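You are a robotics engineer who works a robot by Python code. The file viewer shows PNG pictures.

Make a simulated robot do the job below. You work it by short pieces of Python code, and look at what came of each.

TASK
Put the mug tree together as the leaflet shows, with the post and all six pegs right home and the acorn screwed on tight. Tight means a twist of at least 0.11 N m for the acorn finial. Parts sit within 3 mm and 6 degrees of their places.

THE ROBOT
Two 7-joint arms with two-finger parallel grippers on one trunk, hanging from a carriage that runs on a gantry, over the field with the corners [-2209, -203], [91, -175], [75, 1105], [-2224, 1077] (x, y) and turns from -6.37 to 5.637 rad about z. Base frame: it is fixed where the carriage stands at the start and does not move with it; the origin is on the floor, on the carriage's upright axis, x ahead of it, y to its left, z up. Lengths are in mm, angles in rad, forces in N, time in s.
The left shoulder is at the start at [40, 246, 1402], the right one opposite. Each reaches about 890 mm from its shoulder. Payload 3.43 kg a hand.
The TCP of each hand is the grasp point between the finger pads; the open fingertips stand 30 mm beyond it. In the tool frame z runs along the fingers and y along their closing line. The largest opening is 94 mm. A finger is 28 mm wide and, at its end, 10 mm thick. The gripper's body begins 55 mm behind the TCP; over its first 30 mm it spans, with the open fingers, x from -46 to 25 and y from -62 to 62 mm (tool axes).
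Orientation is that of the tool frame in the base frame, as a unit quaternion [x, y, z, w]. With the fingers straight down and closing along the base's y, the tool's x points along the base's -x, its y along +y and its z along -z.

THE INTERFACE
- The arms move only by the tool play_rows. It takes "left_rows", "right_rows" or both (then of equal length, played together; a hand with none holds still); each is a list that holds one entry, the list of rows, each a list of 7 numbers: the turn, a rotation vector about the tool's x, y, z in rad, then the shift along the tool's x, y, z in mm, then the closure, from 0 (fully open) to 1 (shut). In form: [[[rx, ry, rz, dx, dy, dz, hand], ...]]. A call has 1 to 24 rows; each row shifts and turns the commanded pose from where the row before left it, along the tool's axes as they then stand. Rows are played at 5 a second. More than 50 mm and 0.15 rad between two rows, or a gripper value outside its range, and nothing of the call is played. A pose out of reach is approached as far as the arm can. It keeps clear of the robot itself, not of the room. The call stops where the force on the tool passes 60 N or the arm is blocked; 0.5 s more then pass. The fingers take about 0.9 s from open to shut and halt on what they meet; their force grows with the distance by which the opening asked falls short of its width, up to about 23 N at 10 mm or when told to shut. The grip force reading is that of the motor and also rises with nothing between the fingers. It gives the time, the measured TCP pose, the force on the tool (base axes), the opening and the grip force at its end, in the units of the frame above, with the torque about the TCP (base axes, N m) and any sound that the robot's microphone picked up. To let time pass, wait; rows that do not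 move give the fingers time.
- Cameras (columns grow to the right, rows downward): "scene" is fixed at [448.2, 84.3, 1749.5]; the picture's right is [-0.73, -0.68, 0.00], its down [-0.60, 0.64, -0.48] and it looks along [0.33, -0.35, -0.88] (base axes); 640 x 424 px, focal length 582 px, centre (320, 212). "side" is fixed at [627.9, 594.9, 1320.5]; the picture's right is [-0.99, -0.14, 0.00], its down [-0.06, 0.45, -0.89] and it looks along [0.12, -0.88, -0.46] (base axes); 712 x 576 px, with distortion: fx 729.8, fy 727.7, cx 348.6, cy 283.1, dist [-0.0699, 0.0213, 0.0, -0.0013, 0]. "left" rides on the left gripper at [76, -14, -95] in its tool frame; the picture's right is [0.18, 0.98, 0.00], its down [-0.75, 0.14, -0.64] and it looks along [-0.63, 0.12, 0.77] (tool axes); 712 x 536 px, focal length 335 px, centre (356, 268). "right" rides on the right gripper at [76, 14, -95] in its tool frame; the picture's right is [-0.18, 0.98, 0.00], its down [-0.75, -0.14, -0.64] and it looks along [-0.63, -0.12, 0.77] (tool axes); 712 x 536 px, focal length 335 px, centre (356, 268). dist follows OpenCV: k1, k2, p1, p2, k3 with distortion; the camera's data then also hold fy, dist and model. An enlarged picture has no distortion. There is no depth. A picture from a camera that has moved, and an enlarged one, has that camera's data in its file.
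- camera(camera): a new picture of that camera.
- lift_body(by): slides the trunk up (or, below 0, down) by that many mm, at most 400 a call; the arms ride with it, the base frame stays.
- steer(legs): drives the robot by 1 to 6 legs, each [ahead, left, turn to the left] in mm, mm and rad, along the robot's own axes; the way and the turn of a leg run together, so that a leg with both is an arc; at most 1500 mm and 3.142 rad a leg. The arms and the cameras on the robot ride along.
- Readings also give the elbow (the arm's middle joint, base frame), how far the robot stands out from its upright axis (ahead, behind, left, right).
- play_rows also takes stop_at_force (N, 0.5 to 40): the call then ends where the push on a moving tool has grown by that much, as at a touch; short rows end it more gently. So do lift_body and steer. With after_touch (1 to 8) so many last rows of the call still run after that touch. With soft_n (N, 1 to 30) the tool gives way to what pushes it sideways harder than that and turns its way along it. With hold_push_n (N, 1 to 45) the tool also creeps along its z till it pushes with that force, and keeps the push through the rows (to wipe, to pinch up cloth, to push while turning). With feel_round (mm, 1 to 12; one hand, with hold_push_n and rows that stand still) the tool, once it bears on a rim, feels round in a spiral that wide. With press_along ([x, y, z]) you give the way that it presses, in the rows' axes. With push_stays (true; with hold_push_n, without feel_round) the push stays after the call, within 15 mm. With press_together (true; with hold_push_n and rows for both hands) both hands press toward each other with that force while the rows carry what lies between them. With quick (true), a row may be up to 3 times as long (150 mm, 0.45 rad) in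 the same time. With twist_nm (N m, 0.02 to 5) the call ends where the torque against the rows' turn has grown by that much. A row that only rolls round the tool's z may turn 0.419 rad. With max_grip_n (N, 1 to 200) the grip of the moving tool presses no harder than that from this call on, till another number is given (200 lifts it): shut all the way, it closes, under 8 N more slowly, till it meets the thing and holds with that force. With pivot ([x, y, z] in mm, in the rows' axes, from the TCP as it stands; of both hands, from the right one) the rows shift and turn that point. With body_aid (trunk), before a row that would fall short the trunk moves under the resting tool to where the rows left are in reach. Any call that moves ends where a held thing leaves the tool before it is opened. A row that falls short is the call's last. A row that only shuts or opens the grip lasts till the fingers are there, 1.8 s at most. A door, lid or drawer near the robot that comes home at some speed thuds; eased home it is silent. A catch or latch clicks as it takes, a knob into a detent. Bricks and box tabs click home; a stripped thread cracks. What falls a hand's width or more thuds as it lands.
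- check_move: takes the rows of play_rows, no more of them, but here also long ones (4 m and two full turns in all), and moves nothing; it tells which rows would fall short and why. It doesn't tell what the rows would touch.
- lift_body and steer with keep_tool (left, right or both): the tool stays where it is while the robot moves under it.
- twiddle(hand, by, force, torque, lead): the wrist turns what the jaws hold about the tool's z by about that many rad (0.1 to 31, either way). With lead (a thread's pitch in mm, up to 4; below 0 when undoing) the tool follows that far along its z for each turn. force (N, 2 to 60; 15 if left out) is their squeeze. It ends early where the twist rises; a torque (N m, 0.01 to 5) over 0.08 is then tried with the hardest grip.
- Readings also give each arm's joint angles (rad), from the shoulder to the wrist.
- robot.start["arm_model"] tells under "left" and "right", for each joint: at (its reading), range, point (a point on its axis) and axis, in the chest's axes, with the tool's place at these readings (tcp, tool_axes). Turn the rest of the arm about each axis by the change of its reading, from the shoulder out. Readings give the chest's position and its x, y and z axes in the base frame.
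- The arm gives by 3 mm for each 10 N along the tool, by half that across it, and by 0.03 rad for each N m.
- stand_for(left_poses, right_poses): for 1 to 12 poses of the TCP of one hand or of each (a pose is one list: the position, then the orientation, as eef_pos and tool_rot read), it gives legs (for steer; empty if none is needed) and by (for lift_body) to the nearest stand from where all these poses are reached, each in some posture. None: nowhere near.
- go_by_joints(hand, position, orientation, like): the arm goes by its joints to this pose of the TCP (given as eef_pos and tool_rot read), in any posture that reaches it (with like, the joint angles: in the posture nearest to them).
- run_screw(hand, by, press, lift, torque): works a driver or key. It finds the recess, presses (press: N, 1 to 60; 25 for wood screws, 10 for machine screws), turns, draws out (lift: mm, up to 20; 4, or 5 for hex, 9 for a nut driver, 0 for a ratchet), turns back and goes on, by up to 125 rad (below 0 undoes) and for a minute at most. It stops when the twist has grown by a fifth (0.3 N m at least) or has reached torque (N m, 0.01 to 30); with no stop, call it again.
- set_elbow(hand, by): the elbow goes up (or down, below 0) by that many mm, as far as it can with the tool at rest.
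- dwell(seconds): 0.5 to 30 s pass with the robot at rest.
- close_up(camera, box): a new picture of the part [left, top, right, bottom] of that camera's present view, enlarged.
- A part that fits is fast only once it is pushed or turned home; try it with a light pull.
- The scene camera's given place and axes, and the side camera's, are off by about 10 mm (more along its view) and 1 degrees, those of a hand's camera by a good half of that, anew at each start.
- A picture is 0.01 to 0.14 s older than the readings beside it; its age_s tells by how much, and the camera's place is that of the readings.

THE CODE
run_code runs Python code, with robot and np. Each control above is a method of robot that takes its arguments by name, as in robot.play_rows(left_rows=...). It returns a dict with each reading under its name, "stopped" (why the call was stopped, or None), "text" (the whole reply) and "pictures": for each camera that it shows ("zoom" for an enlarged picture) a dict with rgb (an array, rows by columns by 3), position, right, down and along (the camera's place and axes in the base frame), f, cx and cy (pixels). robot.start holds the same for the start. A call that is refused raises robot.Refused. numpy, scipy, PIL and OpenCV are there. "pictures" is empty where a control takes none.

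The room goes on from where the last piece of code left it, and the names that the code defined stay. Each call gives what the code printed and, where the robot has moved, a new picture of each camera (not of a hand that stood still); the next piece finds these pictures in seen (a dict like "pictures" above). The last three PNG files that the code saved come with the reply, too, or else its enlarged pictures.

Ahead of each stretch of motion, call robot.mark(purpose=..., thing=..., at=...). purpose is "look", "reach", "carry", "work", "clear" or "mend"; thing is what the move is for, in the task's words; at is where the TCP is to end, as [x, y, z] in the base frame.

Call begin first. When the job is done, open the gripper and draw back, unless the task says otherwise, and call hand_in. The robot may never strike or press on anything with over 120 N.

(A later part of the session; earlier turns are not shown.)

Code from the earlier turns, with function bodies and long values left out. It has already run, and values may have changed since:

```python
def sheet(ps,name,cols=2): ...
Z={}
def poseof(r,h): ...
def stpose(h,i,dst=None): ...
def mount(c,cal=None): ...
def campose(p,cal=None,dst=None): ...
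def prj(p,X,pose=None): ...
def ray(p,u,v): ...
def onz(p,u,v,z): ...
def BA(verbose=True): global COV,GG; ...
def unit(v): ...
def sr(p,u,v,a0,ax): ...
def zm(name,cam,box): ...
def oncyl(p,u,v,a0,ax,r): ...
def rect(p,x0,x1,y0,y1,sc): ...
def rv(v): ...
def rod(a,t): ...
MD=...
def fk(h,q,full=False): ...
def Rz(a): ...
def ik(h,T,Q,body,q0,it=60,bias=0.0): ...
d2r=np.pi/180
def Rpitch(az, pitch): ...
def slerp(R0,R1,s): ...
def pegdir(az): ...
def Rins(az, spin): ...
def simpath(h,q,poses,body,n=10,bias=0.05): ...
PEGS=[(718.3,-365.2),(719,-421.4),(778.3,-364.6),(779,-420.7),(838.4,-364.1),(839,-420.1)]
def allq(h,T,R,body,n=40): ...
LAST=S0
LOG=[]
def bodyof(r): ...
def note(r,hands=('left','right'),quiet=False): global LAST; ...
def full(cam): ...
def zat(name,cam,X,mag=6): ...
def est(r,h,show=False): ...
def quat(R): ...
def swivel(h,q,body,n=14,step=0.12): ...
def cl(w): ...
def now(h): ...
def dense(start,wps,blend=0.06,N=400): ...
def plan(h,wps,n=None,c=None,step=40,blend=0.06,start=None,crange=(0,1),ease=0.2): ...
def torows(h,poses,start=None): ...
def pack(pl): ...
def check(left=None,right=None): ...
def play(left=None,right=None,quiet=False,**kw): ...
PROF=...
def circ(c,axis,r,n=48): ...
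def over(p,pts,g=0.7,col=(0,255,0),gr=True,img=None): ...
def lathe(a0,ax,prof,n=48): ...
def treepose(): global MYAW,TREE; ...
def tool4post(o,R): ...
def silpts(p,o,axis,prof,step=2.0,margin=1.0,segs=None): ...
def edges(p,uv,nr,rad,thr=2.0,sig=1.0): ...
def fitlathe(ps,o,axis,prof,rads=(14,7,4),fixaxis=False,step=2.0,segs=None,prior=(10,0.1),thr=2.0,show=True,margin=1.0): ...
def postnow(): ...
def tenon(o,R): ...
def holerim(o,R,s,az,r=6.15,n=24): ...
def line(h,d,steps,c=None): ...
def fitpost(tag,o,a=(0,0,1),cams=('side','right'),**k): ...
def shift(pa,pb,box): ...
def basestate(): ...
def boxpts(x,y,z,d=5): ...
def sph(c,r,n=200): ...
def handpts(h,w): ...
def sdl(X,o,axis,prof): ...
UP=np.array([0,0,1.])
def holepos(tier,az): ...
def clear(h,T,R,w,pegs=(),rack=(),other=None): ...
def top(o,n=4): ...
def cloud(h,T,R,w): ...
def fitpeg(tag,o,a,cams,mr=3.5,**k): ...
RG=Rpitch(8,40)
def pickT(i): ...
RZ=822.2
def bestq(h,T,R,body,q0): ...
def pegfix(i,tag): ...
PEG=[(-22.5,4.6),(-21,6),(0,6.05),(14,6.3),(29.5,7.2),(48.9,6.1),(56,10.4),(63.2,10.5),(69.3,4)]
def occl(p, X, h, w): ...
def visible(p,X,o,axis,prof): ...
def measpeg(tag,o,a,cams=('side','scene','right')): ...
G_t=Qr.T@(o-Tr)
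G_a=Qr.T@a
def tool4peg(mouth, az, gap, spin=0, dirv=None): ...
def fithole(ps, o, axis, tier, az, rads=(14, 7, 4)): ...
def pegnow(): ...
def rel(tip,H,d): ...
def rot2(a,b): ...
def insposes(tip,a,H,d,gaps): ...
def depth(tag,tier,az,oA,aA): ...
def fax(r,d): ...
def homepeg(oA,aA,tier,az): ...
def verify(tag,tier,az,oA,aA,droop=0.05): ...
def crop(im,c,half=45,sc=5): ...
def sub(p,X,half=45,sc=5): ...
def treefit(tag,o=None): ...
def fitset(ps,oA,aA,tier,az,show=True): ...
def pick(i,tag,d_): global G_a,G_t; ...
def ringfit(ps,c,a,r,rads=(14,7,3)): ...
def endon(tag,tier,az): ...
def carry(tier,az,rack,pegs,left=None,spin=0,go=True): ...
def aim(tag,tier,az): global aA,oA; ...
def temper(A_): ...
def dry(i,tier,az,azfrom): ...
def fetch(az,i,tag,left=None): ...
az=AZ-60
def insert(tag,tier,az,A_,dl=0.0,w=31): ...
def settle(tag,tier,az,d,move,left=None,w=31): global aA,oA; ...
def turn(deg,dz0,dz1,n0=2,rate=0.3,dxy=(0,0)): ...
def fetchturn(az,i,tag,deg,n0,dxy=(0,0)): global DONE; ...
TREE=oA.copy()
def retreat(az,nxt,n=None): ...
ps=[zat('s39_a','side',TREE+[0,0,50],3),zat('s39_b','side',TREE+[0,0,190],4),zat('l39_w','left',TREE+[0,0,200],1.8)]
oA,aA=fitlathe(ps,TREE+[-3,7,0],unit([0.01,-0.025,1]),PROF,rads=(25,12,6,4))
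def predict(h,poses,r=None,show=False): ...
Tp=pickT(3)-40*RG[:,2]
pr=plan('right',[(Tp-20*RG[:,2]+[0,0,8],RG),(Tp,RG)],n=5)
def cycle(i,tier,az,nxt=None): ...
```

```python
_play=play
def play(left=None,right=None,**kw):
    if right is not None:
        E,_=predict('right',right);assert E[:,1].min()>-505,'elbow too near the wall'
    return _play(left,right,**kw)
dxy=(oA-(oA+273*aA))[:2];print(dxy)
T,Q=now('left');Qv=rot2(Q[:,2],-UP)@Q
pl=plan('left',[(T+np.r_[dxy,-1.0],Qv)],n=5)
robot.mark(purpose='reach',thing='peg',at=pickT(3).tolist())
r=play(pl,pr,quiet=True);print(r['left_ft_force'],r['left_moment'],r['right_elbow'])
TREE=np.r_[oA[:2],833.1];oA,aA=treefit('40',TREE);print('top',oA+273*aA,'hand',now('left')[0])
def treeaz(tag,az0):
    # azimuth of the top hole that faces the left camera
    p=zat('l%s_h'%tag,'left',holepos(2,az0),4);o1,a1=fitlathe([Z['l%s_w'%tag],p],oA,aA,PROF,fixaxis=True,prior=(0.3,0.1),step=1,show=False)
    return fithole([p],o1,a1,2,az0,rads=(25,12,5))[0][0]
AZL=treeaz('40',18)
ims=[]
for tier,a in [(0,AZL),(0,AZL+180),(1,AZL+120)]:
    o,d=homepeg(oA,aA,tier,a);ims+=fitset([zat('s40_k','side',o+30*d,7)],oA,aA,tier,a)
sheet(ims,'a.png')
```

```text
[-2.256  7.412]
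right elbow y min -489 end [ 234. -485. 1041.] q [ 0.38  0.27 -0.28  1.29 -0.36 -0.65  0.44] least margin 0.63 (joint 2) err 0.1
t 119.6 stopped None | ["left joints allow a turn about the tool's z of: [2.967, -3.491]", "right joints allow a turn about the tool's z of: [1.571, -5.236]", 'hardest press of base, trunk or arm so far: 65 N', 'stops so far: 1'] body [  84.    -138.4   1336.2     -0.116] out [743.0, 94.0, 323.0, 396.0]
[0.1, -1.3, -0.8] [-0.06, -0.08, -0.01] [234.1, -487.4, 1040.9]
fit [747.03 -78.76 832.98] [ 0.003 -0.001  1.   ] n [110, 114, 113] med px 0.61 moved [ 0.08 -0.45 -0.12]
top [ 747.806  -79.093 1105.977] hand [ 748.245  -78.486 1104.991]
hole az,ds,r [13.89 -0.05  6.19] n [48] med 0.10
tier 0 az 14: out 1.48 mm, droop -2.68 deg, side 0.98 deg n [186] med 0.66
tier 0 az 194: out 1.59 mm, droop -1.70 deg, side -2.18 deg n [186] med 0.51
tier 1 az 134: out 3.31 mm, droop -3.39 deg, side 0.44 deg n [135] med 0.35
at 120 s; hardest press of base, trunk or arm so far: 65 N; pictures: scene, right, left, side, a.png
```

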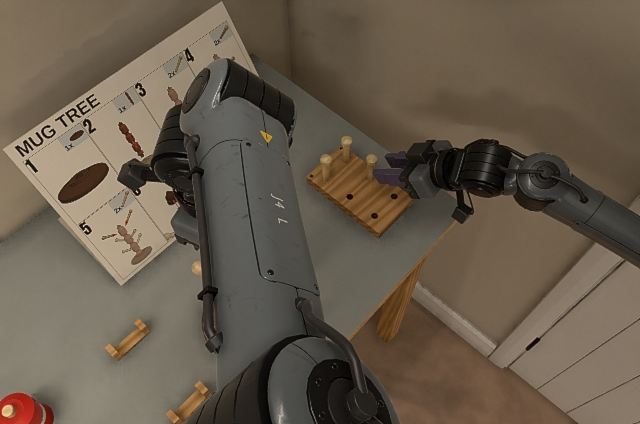

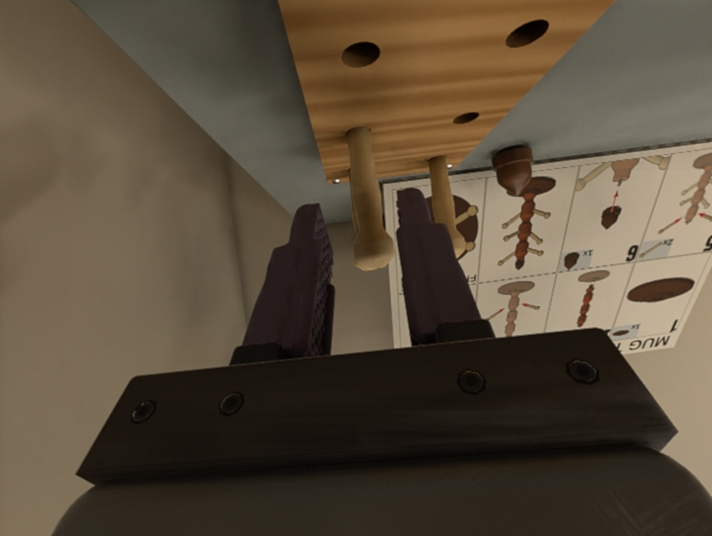

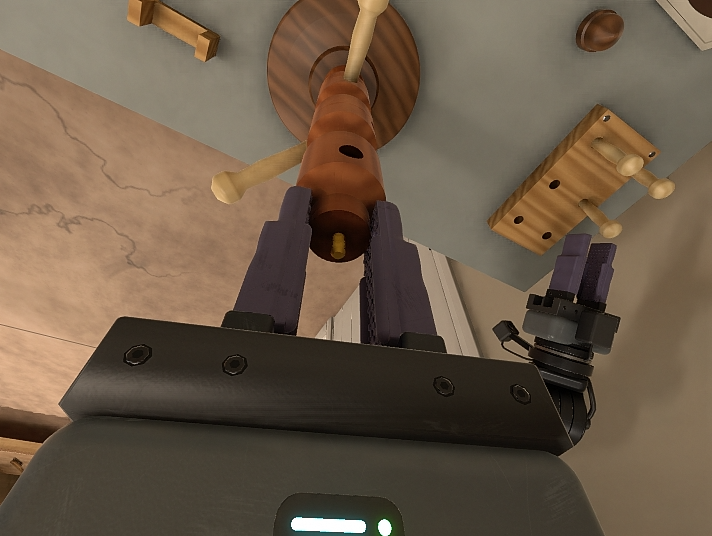

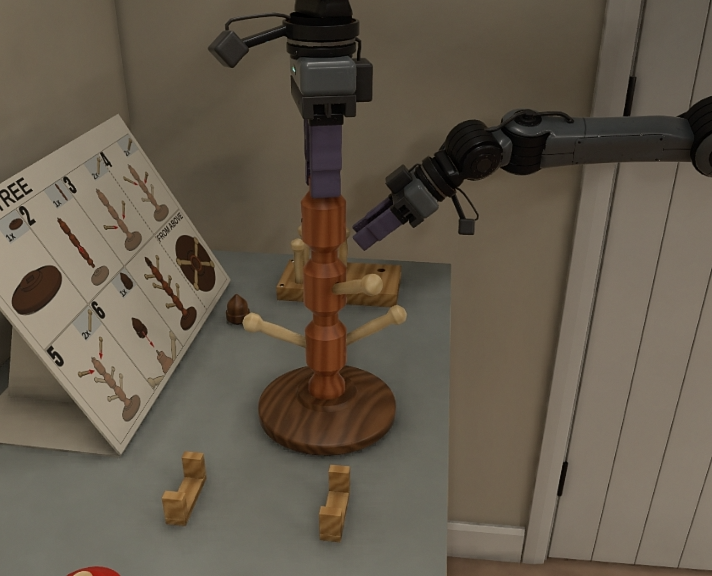

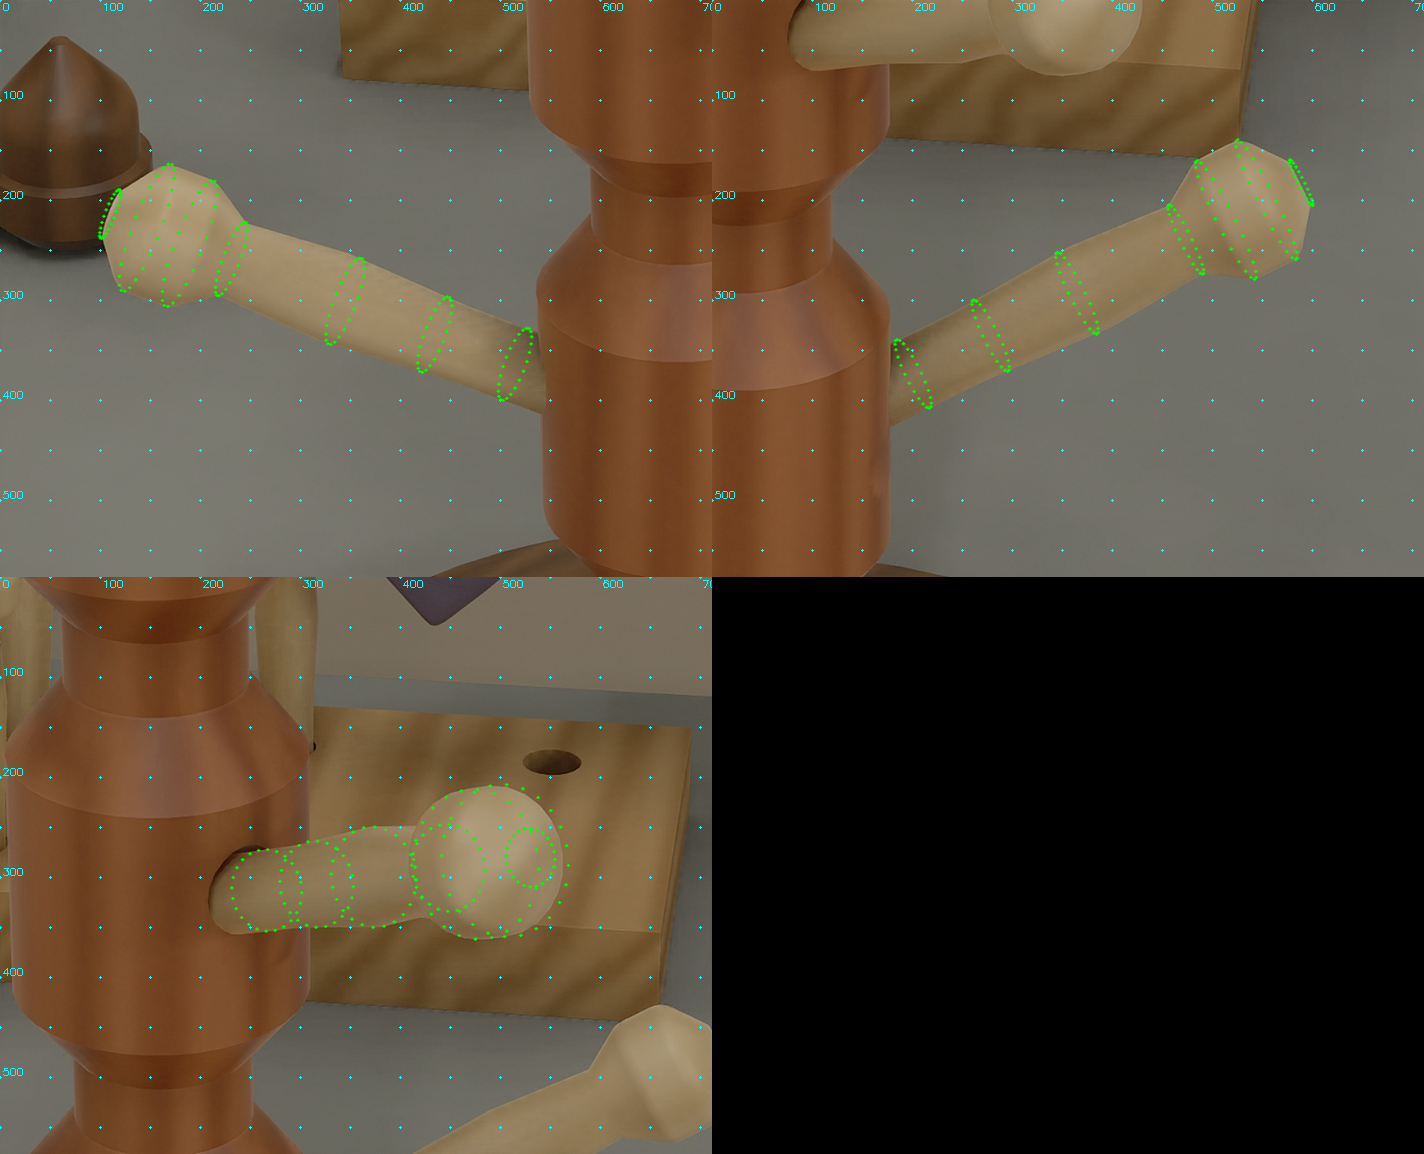

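```python
def pick(i,tag,d_,left=None):
    global G_t,G_a
    Tg=pickT(i)+np.clip(d_@RG[:,1],-1.0,1.0)*RG[:,1]+[0,0,-0.3]
    robot.mark(purpose='reach',thing='peg',at=Tg.tolist())
    pr=plan('right',[(Tg,RG)],n=4)+[(Tg,RG,1.0)]
    r=play(left,pr,quiet=True);print('grip',r['right_grip_width'],r['right_finger_force'],r['right_ft_force'],now('right')[0]-Tg,'left',r['left_ft_force'],r['left_moment'])
    assert r['stopped'] is None and 10<r['right_grip_width']<16
    Tr,Qr=now('right');G_t=Qr.T@(np.r_[PEGS[i],RZ]-Tr);G_a=Qr.T@UP
    robot.mark(purpose='carry',thing='peg',at=(Tr+[-3,4,48]).tolist())
    r=play(right=plan('right',[(Tr+[0,0,30],Qr),(Tr+[-3,4,48],Qr)],n=4),quiet=True)
    o,a=pegnow();o,a,ims=measpeg(tag,o,unit(a+[0.01,0,0]))
    Tr,Qr=now('right');G_t=Qr.T@(o-Tr);G_a=Qr.T@a;print('in tool',G_t,G_a,'q',r['right_joint angles'],r['right_elbow']);G_t[1]=0
    return ims
d_,im=pegfix(3,'41p')
ims=pick(3,'41',d_,left=turn(-33,0,-2.5,n0=0))
oA,aA=treefit('41',TREE);TREE=oA.copy();print('top',oA+273*aA,'hand',now('left')[0]);AZL=treeaz('41',AZL-32)
sheet([im]+ims,'a.png')
```

```text
fit [ 779.46 -419.66  822.74] [-0.  0.  1.] n [110] med px 0.88 moved [0.43 0.55 0.54]
peg offset used [0.171 0.53  0.601]
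right elbow y min -483 end [ 267. -471. 1055.] q [ 0.48  0.22 -0.32  1.07 -0.3  -0.55  0.38] least margin 0.62 (joint 2) err 0.1
t 121.2 stopped None | ["left joints allow a turn about the tool's z of: [2.269, -4.014]", "right joints allow a turn about the tool's z of: [1.92, -5.236]", 'hardest press of base, trunk or arm so far: 65 N', 'stops so far: 1'] body [  84.2   -138.3   1336.3     -0.116] out [758.0, 94.0, 321.0, 378.0]
grip 12.9 22.7 [0.5, 0.7, -0.1] [0.898 0.318 0.724] left [-0.8, -0.3, 3.9] [0.04, 0.03, 0.27]
right elbow y min -477 end [ 261. -477. 1053.] q [ 0.46  0.23 -0.29  1.23 -0.36 -0.68  0.43] least margin 0.62 (joint 2) err 0.0
t 122.5 stopped None | ["right joints allow a turn about the tool's z of: [1.571, -5.236]", 'hardest press of base, trunk or arm so far: 65 N', 'stops so far: 1'] body [  84.1   -138.3   1336.2     -0.116] out [758.0, 94.0, 321.0, 384.0]
fit [ 775.5  -416.21  870.55] [0.027 0.024 0.999] n [62, 58, 34] med px 0.74 moved [ 0.41  0.64 -0.22]
in tool [24.622  0.06  39.945] [-0.786  0.016 -0.618] q [0.463, 0.234, -0.283, 1.232, -0.363, -0.684, 0.431] [260.9, -479.5, 1053.7]
fit [747.24 -78.47 833.03] [ 0.002 -0.001  1.   ] n [116, 120, 105] med px 0.61 moved [ 0.29 -0.17 -0.07]
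top [ 747.738  -78.677 1106.029] hand [ 748.56   -78.487 1105.235]
hole az,ds,r [-16.54  -0.44   6.22] n [48] med 0.10
at 122 s; hardest press of base, trunk or arm so far: 65 N; pictures: scene, right, left, side, a.png
```

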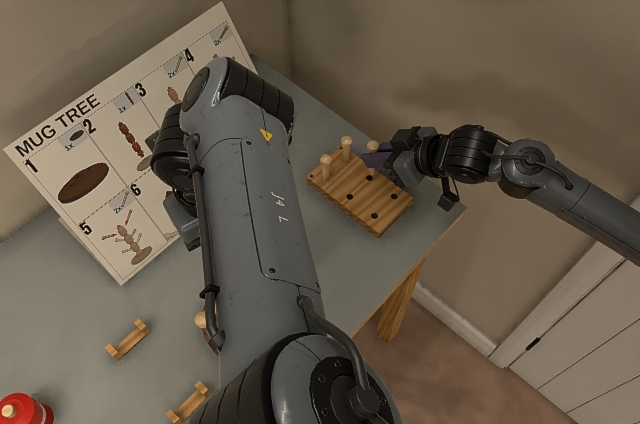

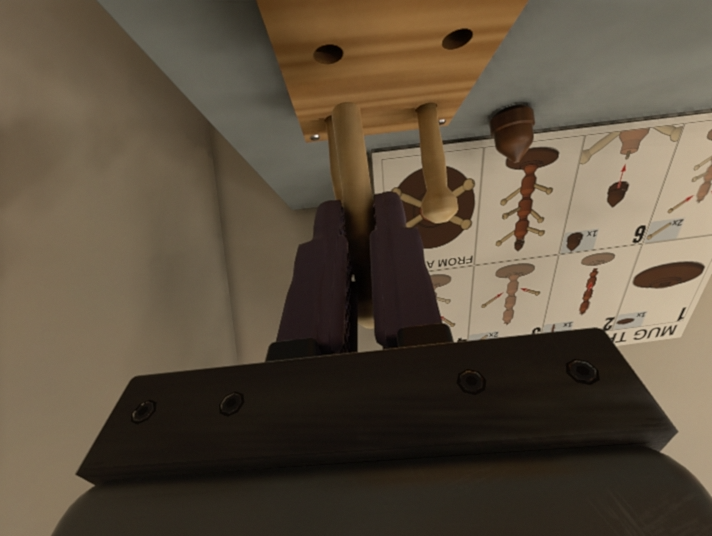

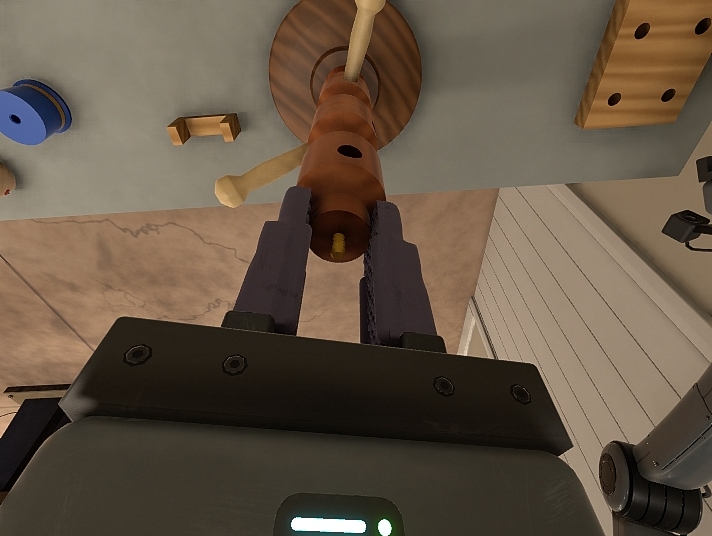

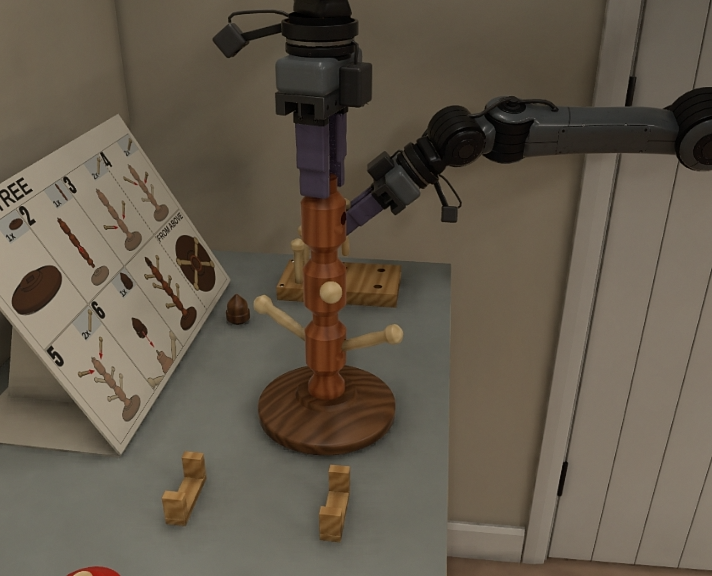

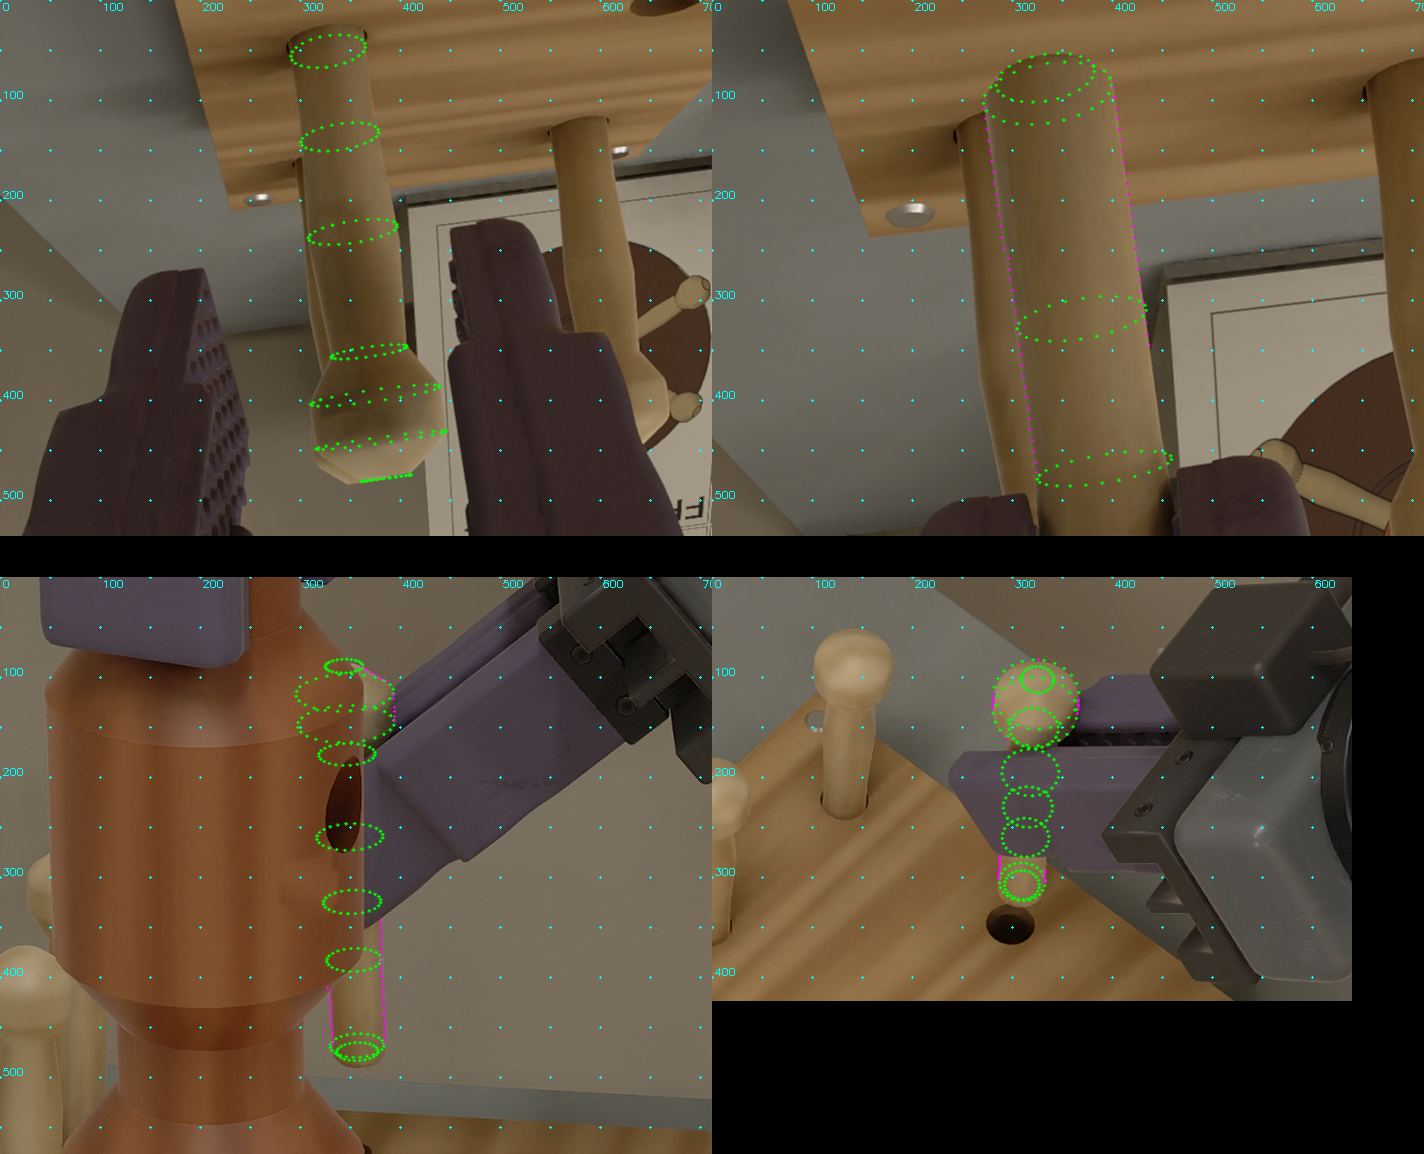

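```python
G_a=unit(G_a*[1,0,1])
az=AZL+300;DONE=[(0,AZL),(0,AZL+180),(1,AZL+120)]
carry(1,az,range(4,6),DONE)
A_,im=aim('42',1,az)
A_=temper(A_);d=A_[3];print('used',rel(A_[0],A_[2],d))
def leftcheck(tag,tier,az,d):
    o,a=pegnow();H=holepos(tier,az);lh=zat('l%s_h'%tag,'left',H+12*d,4.5 if tier<2 else 3)
    oL,aL=fitlathe([Z['l%s_w'%tag],lh],oA,aA,PROF,fixaxis=True,prior=(0.3,0.1),step=1,show=False);xL,HL,dL,rimL=fithole([lh],oL,aL,tier,az)
    o3,a3=fitlathe([lh],o,a,PEG,rads=(14,7,3),step=1,margin=0.4,prior=(0.3,0.005),show=False);print('left cam',rel(o3-22.5*a3,HL,dL))
    return over(lh,lathe(o3,a3,PEG[:4],24)+[rimL])
sheet(im+[leftcheck('42',1,az,d)],'a.png')
```

```text
12 ('finger-post', 34.5) peg-peg 26
check: every row is in reach
right elbow y min -472 end [ 293. -327. 1066.] q [ 0.52 -0.26  0.14  1.13 -0.89 -0.58  0.99] least margin 0.14 (joint 2) err 0.1
t 125.3 stopped None | ["right joints allow a turn about the tool's z of: [0.349, -6.109]", 'hardest press of base, trunk or arm so far: 65 N', 'stops so far: 1'] body [  84.1   -138.3   1336.3     -0.116] out [758.0, 94.0, 321.0, 314.0]
off [ 0.568  0.556 -0.243] [0.518, -0.195, 0.031, 1.129, -0.857, -0.508, 1.08] [292.8, -346.1, 1066.4]
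fit [747.23 -78.7  832.88] [ 0.002 -0.     1.   ] n [116, 119, 107] med px 0.68 moved [-0.02 -0.23 -0.15]
fit [747.09 -78.52 832.18] [ 0.002 -0.     1.   ] n [249, 58] med px 0.49 moved [-0.13  0.18 -0.7 ]
hole az,ds,r [283.97   0.4    6.2 ] n [48] med 0.23
fit [ 761.75 -126.8   988.45] [ 0.198 -0.842  0.501] n [59] med px 0.38 moved [ 1.61  1.02 -0.79]
gap,lat,up [ 8.93  2.6  -0.15] angle [-0.  0.]
used [ 9.4   1.58 -0.07]
hole az,ds,r [282.12  -2.24   6.15] n [12] med 0.18
left cam [10.8   2.12  1.81]
at 125 s; hardest press of base, trunk or arm so far: 65 N; pictures: scene, right, side, a.png
```

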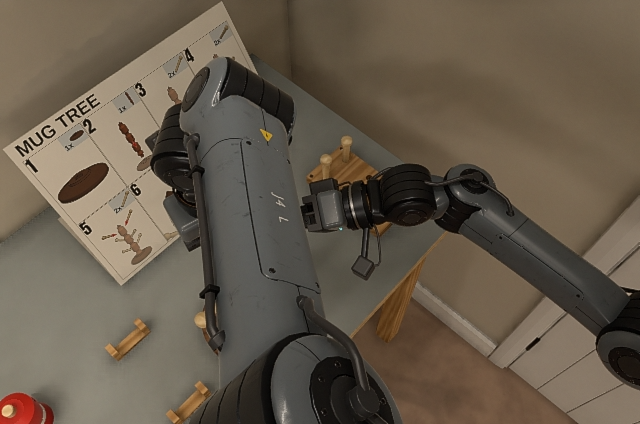

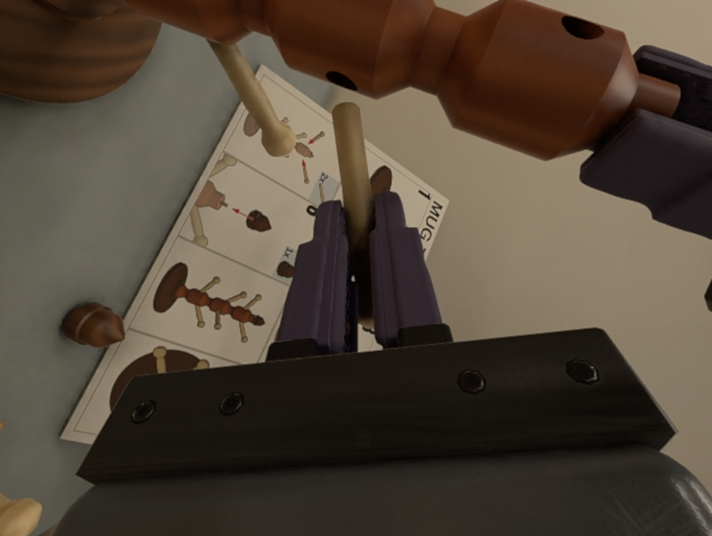

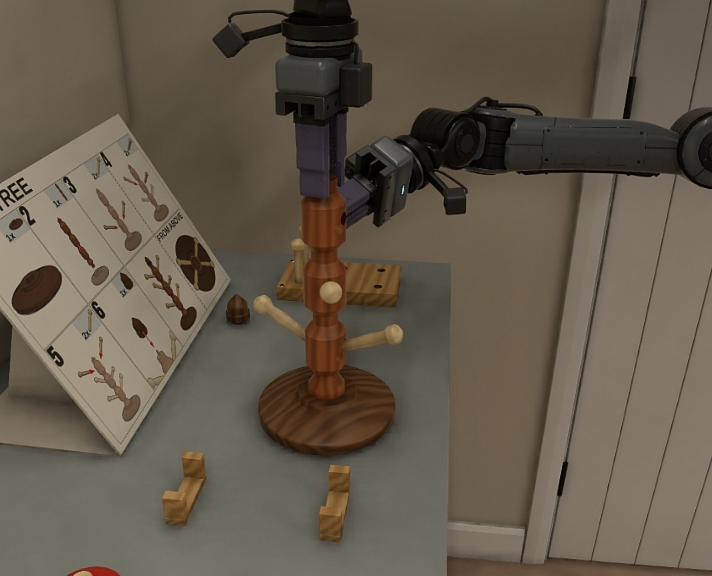

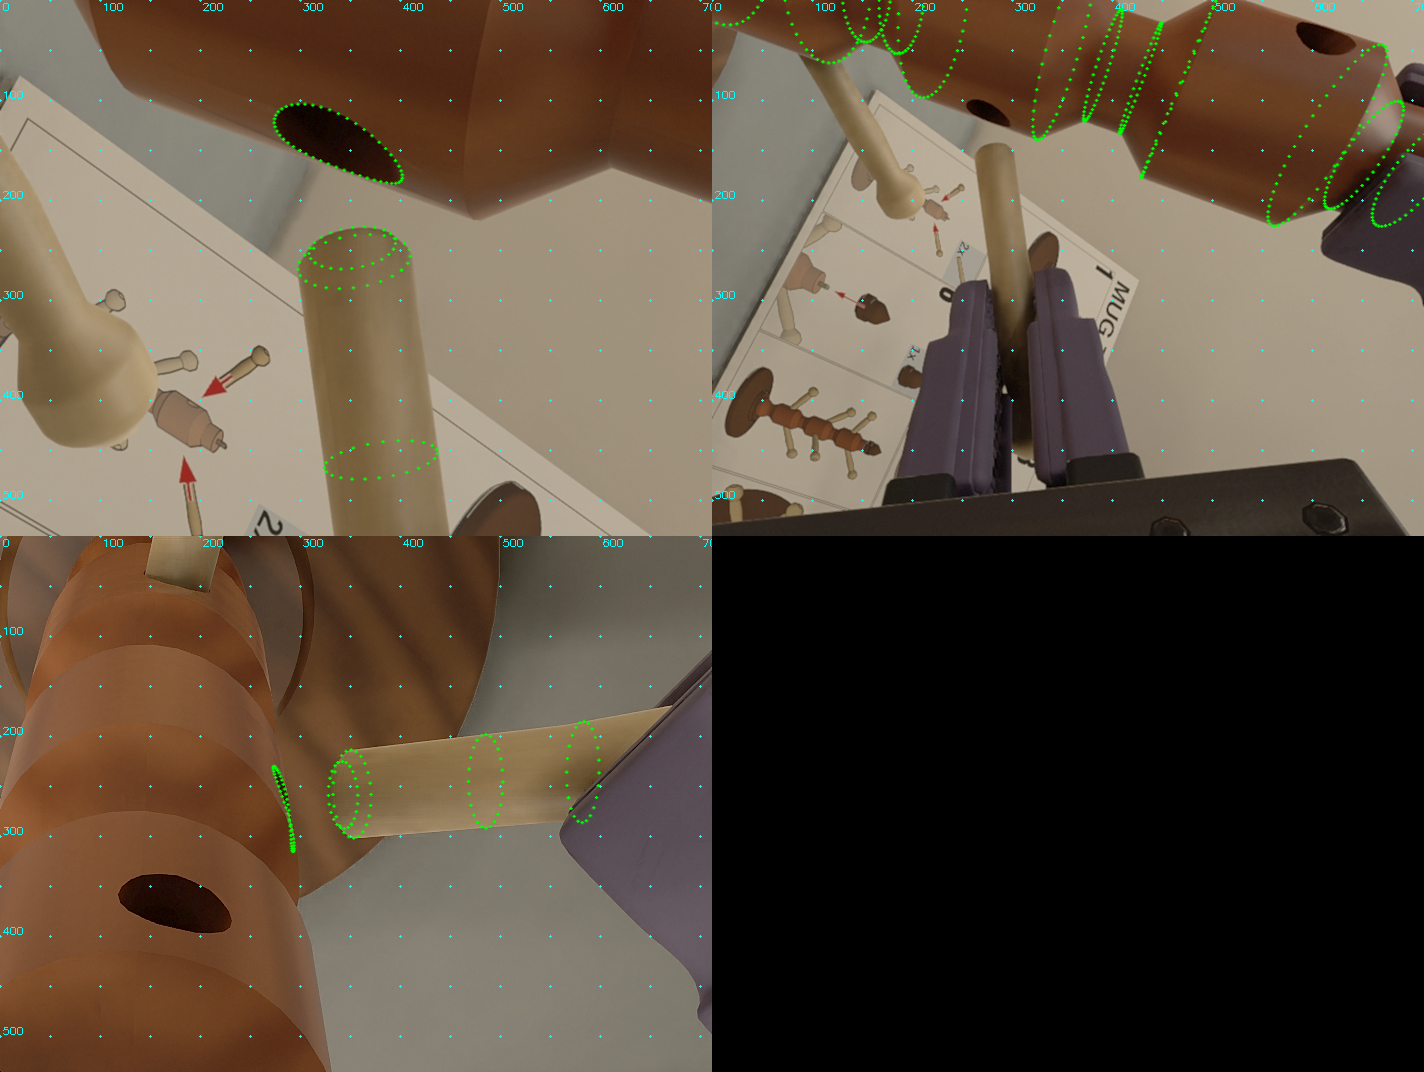

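```python
def insert(tag,tier,az,A_,dl=0.0,w=31):
    tip,a2,HR,d=A_;lat=unit(np.cross(UP,d))
    pr=insposes(tip+dl*lat,a2,HR,d,[7,4,1,-3,-7,-11,-15,-18,-21,-24,-27,-27,-27])
    assert 'every row' in check(None,pr)['text']
    robot.mark(purpose='work',thing='peg',at=pr[8][0].tolist())
    r=play(right=pr,stop_at_force=14,quiet=True);dep=depth(tag,tier,az,oA,aA);F=fax(r,d);print('press',F,r['right_ft_force'],r['left_ft_force'],dep)
    assert dep[0]<-18.8
    return settle(tag,tier,az,d,4.5 if r['stopped'] is None else -2.0,w=w)
im=insert('43',1,az,A_,dl=0.1)
DONE.append((1,az));TREE=oA.copy();print('top',oA+273*aA,'hand',now('left')[0],LAST['left_moment'])
sheet([im],'a.png',cols=1)
pr=retreat(az,4);predict('right',pr)
for az2 in (262,275,285): predict('right',pr+cycle(4,2,az2))
```

```text
check: every row is in reach
right elbow y min -345 end [ 284. -331. 1059.] q [ 0.48 -0.23 -0.01  1.11 -0.79 -0.49  1.03] least margin 0.17 (joint 2) err 0.0
t 128.0 stopped None | ["right joints allow a turn about the tool's z of: [0.175, -6.109]", 'hardest press of base, trunk or arm so far: 65 N', 'stops so far: 1'] body [  83.8   -138.5   1336.7     -0.116] out [758.0, 94.0, 321.0, 314.0]
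press 10.31 [0.8, -8.4, 6.7] [-2.6, 3.1, 4.1] [-19.87  -0.15   0.44]
right elbow y min -346 end [ 289. -346. 1060.] q [ 0.5  -0.19 -0.04  1.09 -0.81 -0.41  1.11] least margin 0.21 (joint 2) err 0.0
t 129.5 stopped None | ["right joints allow a turn about the tool's z of: [0.349, -6.109]", 'hardest press of base, trunk or arm so far: 65 N', 'stops so far: 1'] body [  84.1   -137.2   1336.2     -0.116] out [758.0, 94.0, 321.0, 313.0]
31.5 [1.0, -0.2, 0.0] [-0.7, 0.4, 4.2]
fit [747.22 -78.04 833.26] [0.002 0.001 1.   ] n [116, 118, 107] med px 0.62 moved [-0.01  0.66  0.38]
peg vs home: out 1.52 mm, up at mouth -0.26 mm, angle -2.58 deg n 185 med 0.57
top [ 747.68   -77.741 1106.258] hand [ 748.733  -77.734 1105.479] [0.07, 0.08, 0.18]
right elbow y min -466 end [ 300. -459. 1074.] q [ 0.6   0.19 -0.48  1.02 -0.25 -0.59  0.5 ] least margin 0.21 (joint 2) err 0.0
right elbow y min -466 end [ 222. -297. 1033.] q [ 0.27 -0.28 -0.29  1.58 -0.19 -0.7   1.02] least margin 0.12 (joint 2) err 0.1
right elbow y min -466 end [ 259. -299. 1051.] q [ 0.39 -0.31 -0.04  1.44 -0.65 -0.71  1.1 ] least margin 0.09 (joint 2) err 0.1
right elbow y min -466 end [ 299. -314. 1073.] q [ 0.54 -0.29  0.08  1.25 -0.92 -0.68  1.13] least margin 0.11 (joint 2) err 0.0
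at 130 s; hardest press of base, trunk or arm so far: 65 N; pictures: scene, right, side, a.png
```

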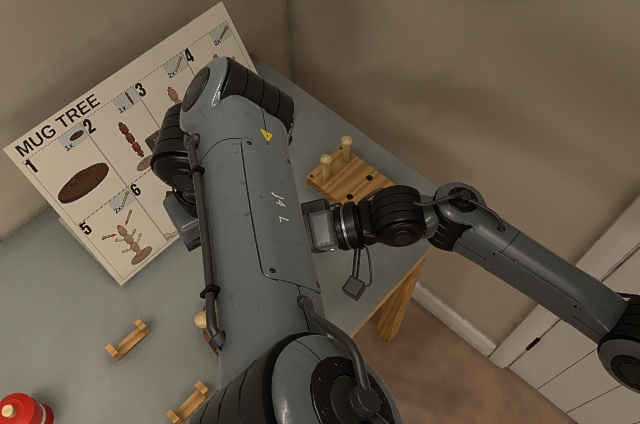

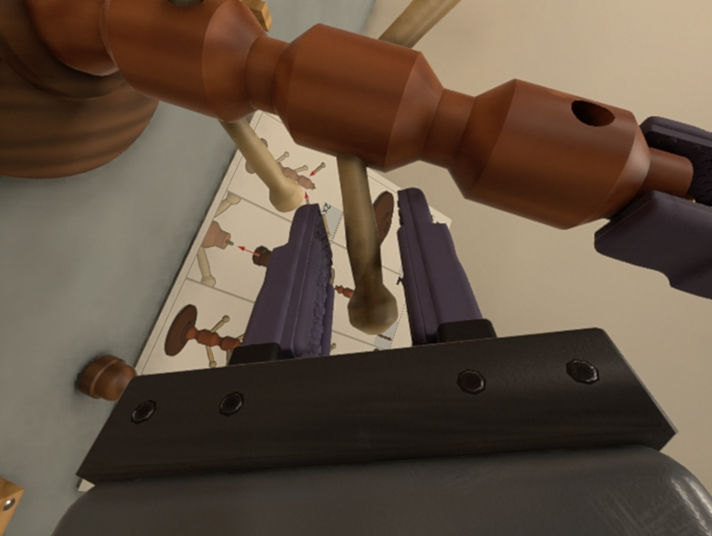

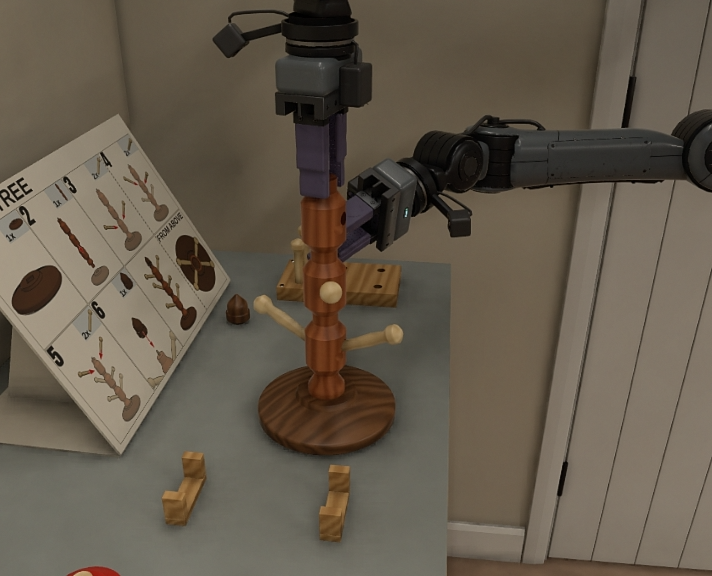

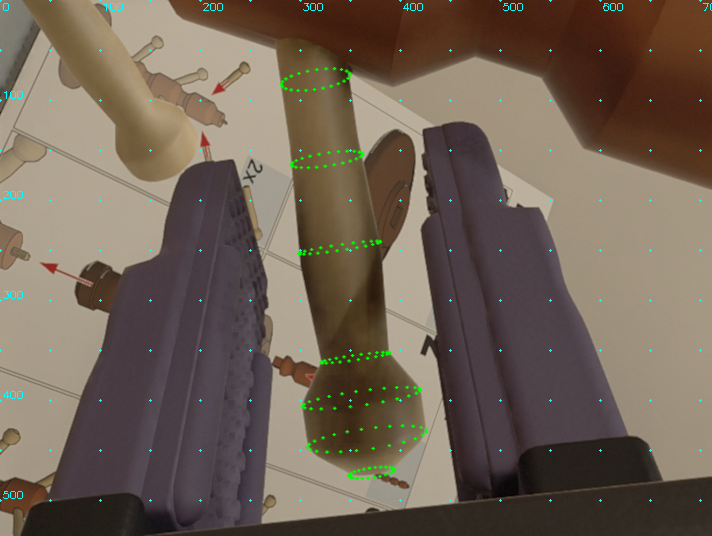

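```python
def turn(deg,dz0,dz1,n0=2,rate=0.3,dxy=(0,0)):
    T,Q=now('left');a=deg*d2r;n=max(3,int(np.ceil(abs(a)/rate/0.8)));D=np.r_[dxy,dz0];c=oA+273*aA;e=np.r_[np.clip((T-c)[:2],-1,1)*0.7,0]
    out=[(T+D*np.clip((k+1-(n0-2))/2,0,1),Q,1.0) for k in range(n0)];turn.psi=[0]*n0
    u=np.linspace(0,1,201);v=np.minimum(1,np.minimum(u,1-u)/0.2+0.15);s=np.r_[0,np.cumsum(v[1:])];s/=s[-1]
    for k in range(1,n+1):
        f=np.interp(k/n,u,s);out.append((T+D-e+Rz(a*f)@e,Q@Rz(-a*f),1.0));turn.psi.append(deg*f)
    Tn,Qn=out[-1][:2];turn.psi+=[deg]*2;return out+[(Tn+[0,0,dz1*f],Qn,1.0) for f in (0.6,1)]
fetchturn(az,4,'44',111,5,dxy=(-0.3,-0.2))
oA,aA=treefit('44',TREE);TREE=oA.copy();print('top',oA+273*aA,'hand',now('left')[0]);AZL=treeaz('44',AZL+106)
d_,im=pegfix(4,'44p')
ims=pick(4,'45',d_)
sheet([im]+ims,'a.png')
```

```text
16 [6.7, 13.5, 21.5, 21.9, 35.5, 62.9, 94.2, 105.0, 96.0, 67.2, 43.7, 29.0, 15.7, 10.4]
check: every row is in reach
right elbow y min -466 end [ 300. -459. 1074.] q [ 0.6   0.19 -0.48  1.02 -0.25 -0.59  0.5 ] least margin 0.21 (joint 2) err 0.0
t 132.8 stopped None | ["left joints allow a turn about the tool's z of: [4.363, -2.094]", "right joints allow a turn about the tool's z of: [1.92, -5.411]", 'hardest press of base, trunk or arm so far: 65 N', 'stops so far: 1'] body [  84.2   -137.1   1336.5     -0.116] out [767.0, 94.0, 327.0, 370.0]
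[-0.6, -0.4, 2.7] [0.0, 0.03, -0.21] [298.5, -459.4, 1074.9] [1.806, 0.066, -2.138, 0.778, -1.326, 0.564, 0.941]
fit [747.13 -82.46 831.08] [0.001 0.    1.   ] n [108, 103, 73] med px 0.59 moved [-0.08 -4.42 -2.18]
top [ 747.359  -82.421 1104.078] hand [ 747.31   -77.484 1105.2  ]
hole az,ds,r [91.06  1.67  6.19] n [48] med 0.16
fit [ 839.25 -362.4   823.32] [-0. -0.  1.] n [117] med px 0.78 moved [1.02 1.08 1.12]
peg offset used [0.412 1.036 1.272]
right elbow y min -454 end [ 340. -430. 1104.] q [ 0.74  0.09 -0.51  0.68 -0.21 -0.42  0.45] least margin 0.49 (joint 2) err 0.1
t 134.7 stopped None | ["right joints allow a turn about the tool's z of: [2.793, -5.411]", 'hardest press of base, trunk or arm so far: 65 N', 'stops so far: 1'] body [  84.2   -137.3   1336.4     -0.116] out [795.0, 94.0, 327.0, 335.0]
grip 12.9 22.9 [-0.3, 0.0, -0.4] [-0.07  -0.6   -0.946] left [0.9, -1.7, 3.2] [0.05, 0.03, -0.16]
right elbow y min -445 end [ 326. -445. 1093.] q [ 0.69  0.14 -0.48  0.91 -0.25 -0.6   0.49] least margin 0.50 (joint 2) err 0.1
t 135.9 stopped None | ["right joints allow a turn about the tool's z of: [2.094, -5.411]", 'hardest press of base, trunk or arm so far: 65 N', 'stops so far: 1'] body [  84.2   -137.3   1336.4     -0.116] out [791.0, 94.0, 327.0, 353.0]
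fit [ 834.32 -359.48  870.23] [ 0.007 -0.025  1.   ] n [58, 89, 34] med px 0.82 moved [-0.18  0.8   1.49]
in tool [21.45   0.602 38.318] [-0.764 -0.028 -0.644] q [0.686, 0.136, -0.476, 0.913, -0.255, -0.597, 0.483] [323.9, -445.5, 1093.5]
at 136 s; hardest press of base, trunk or arm so far: 65 N; pictures: scene, right, left, side, a.png
```

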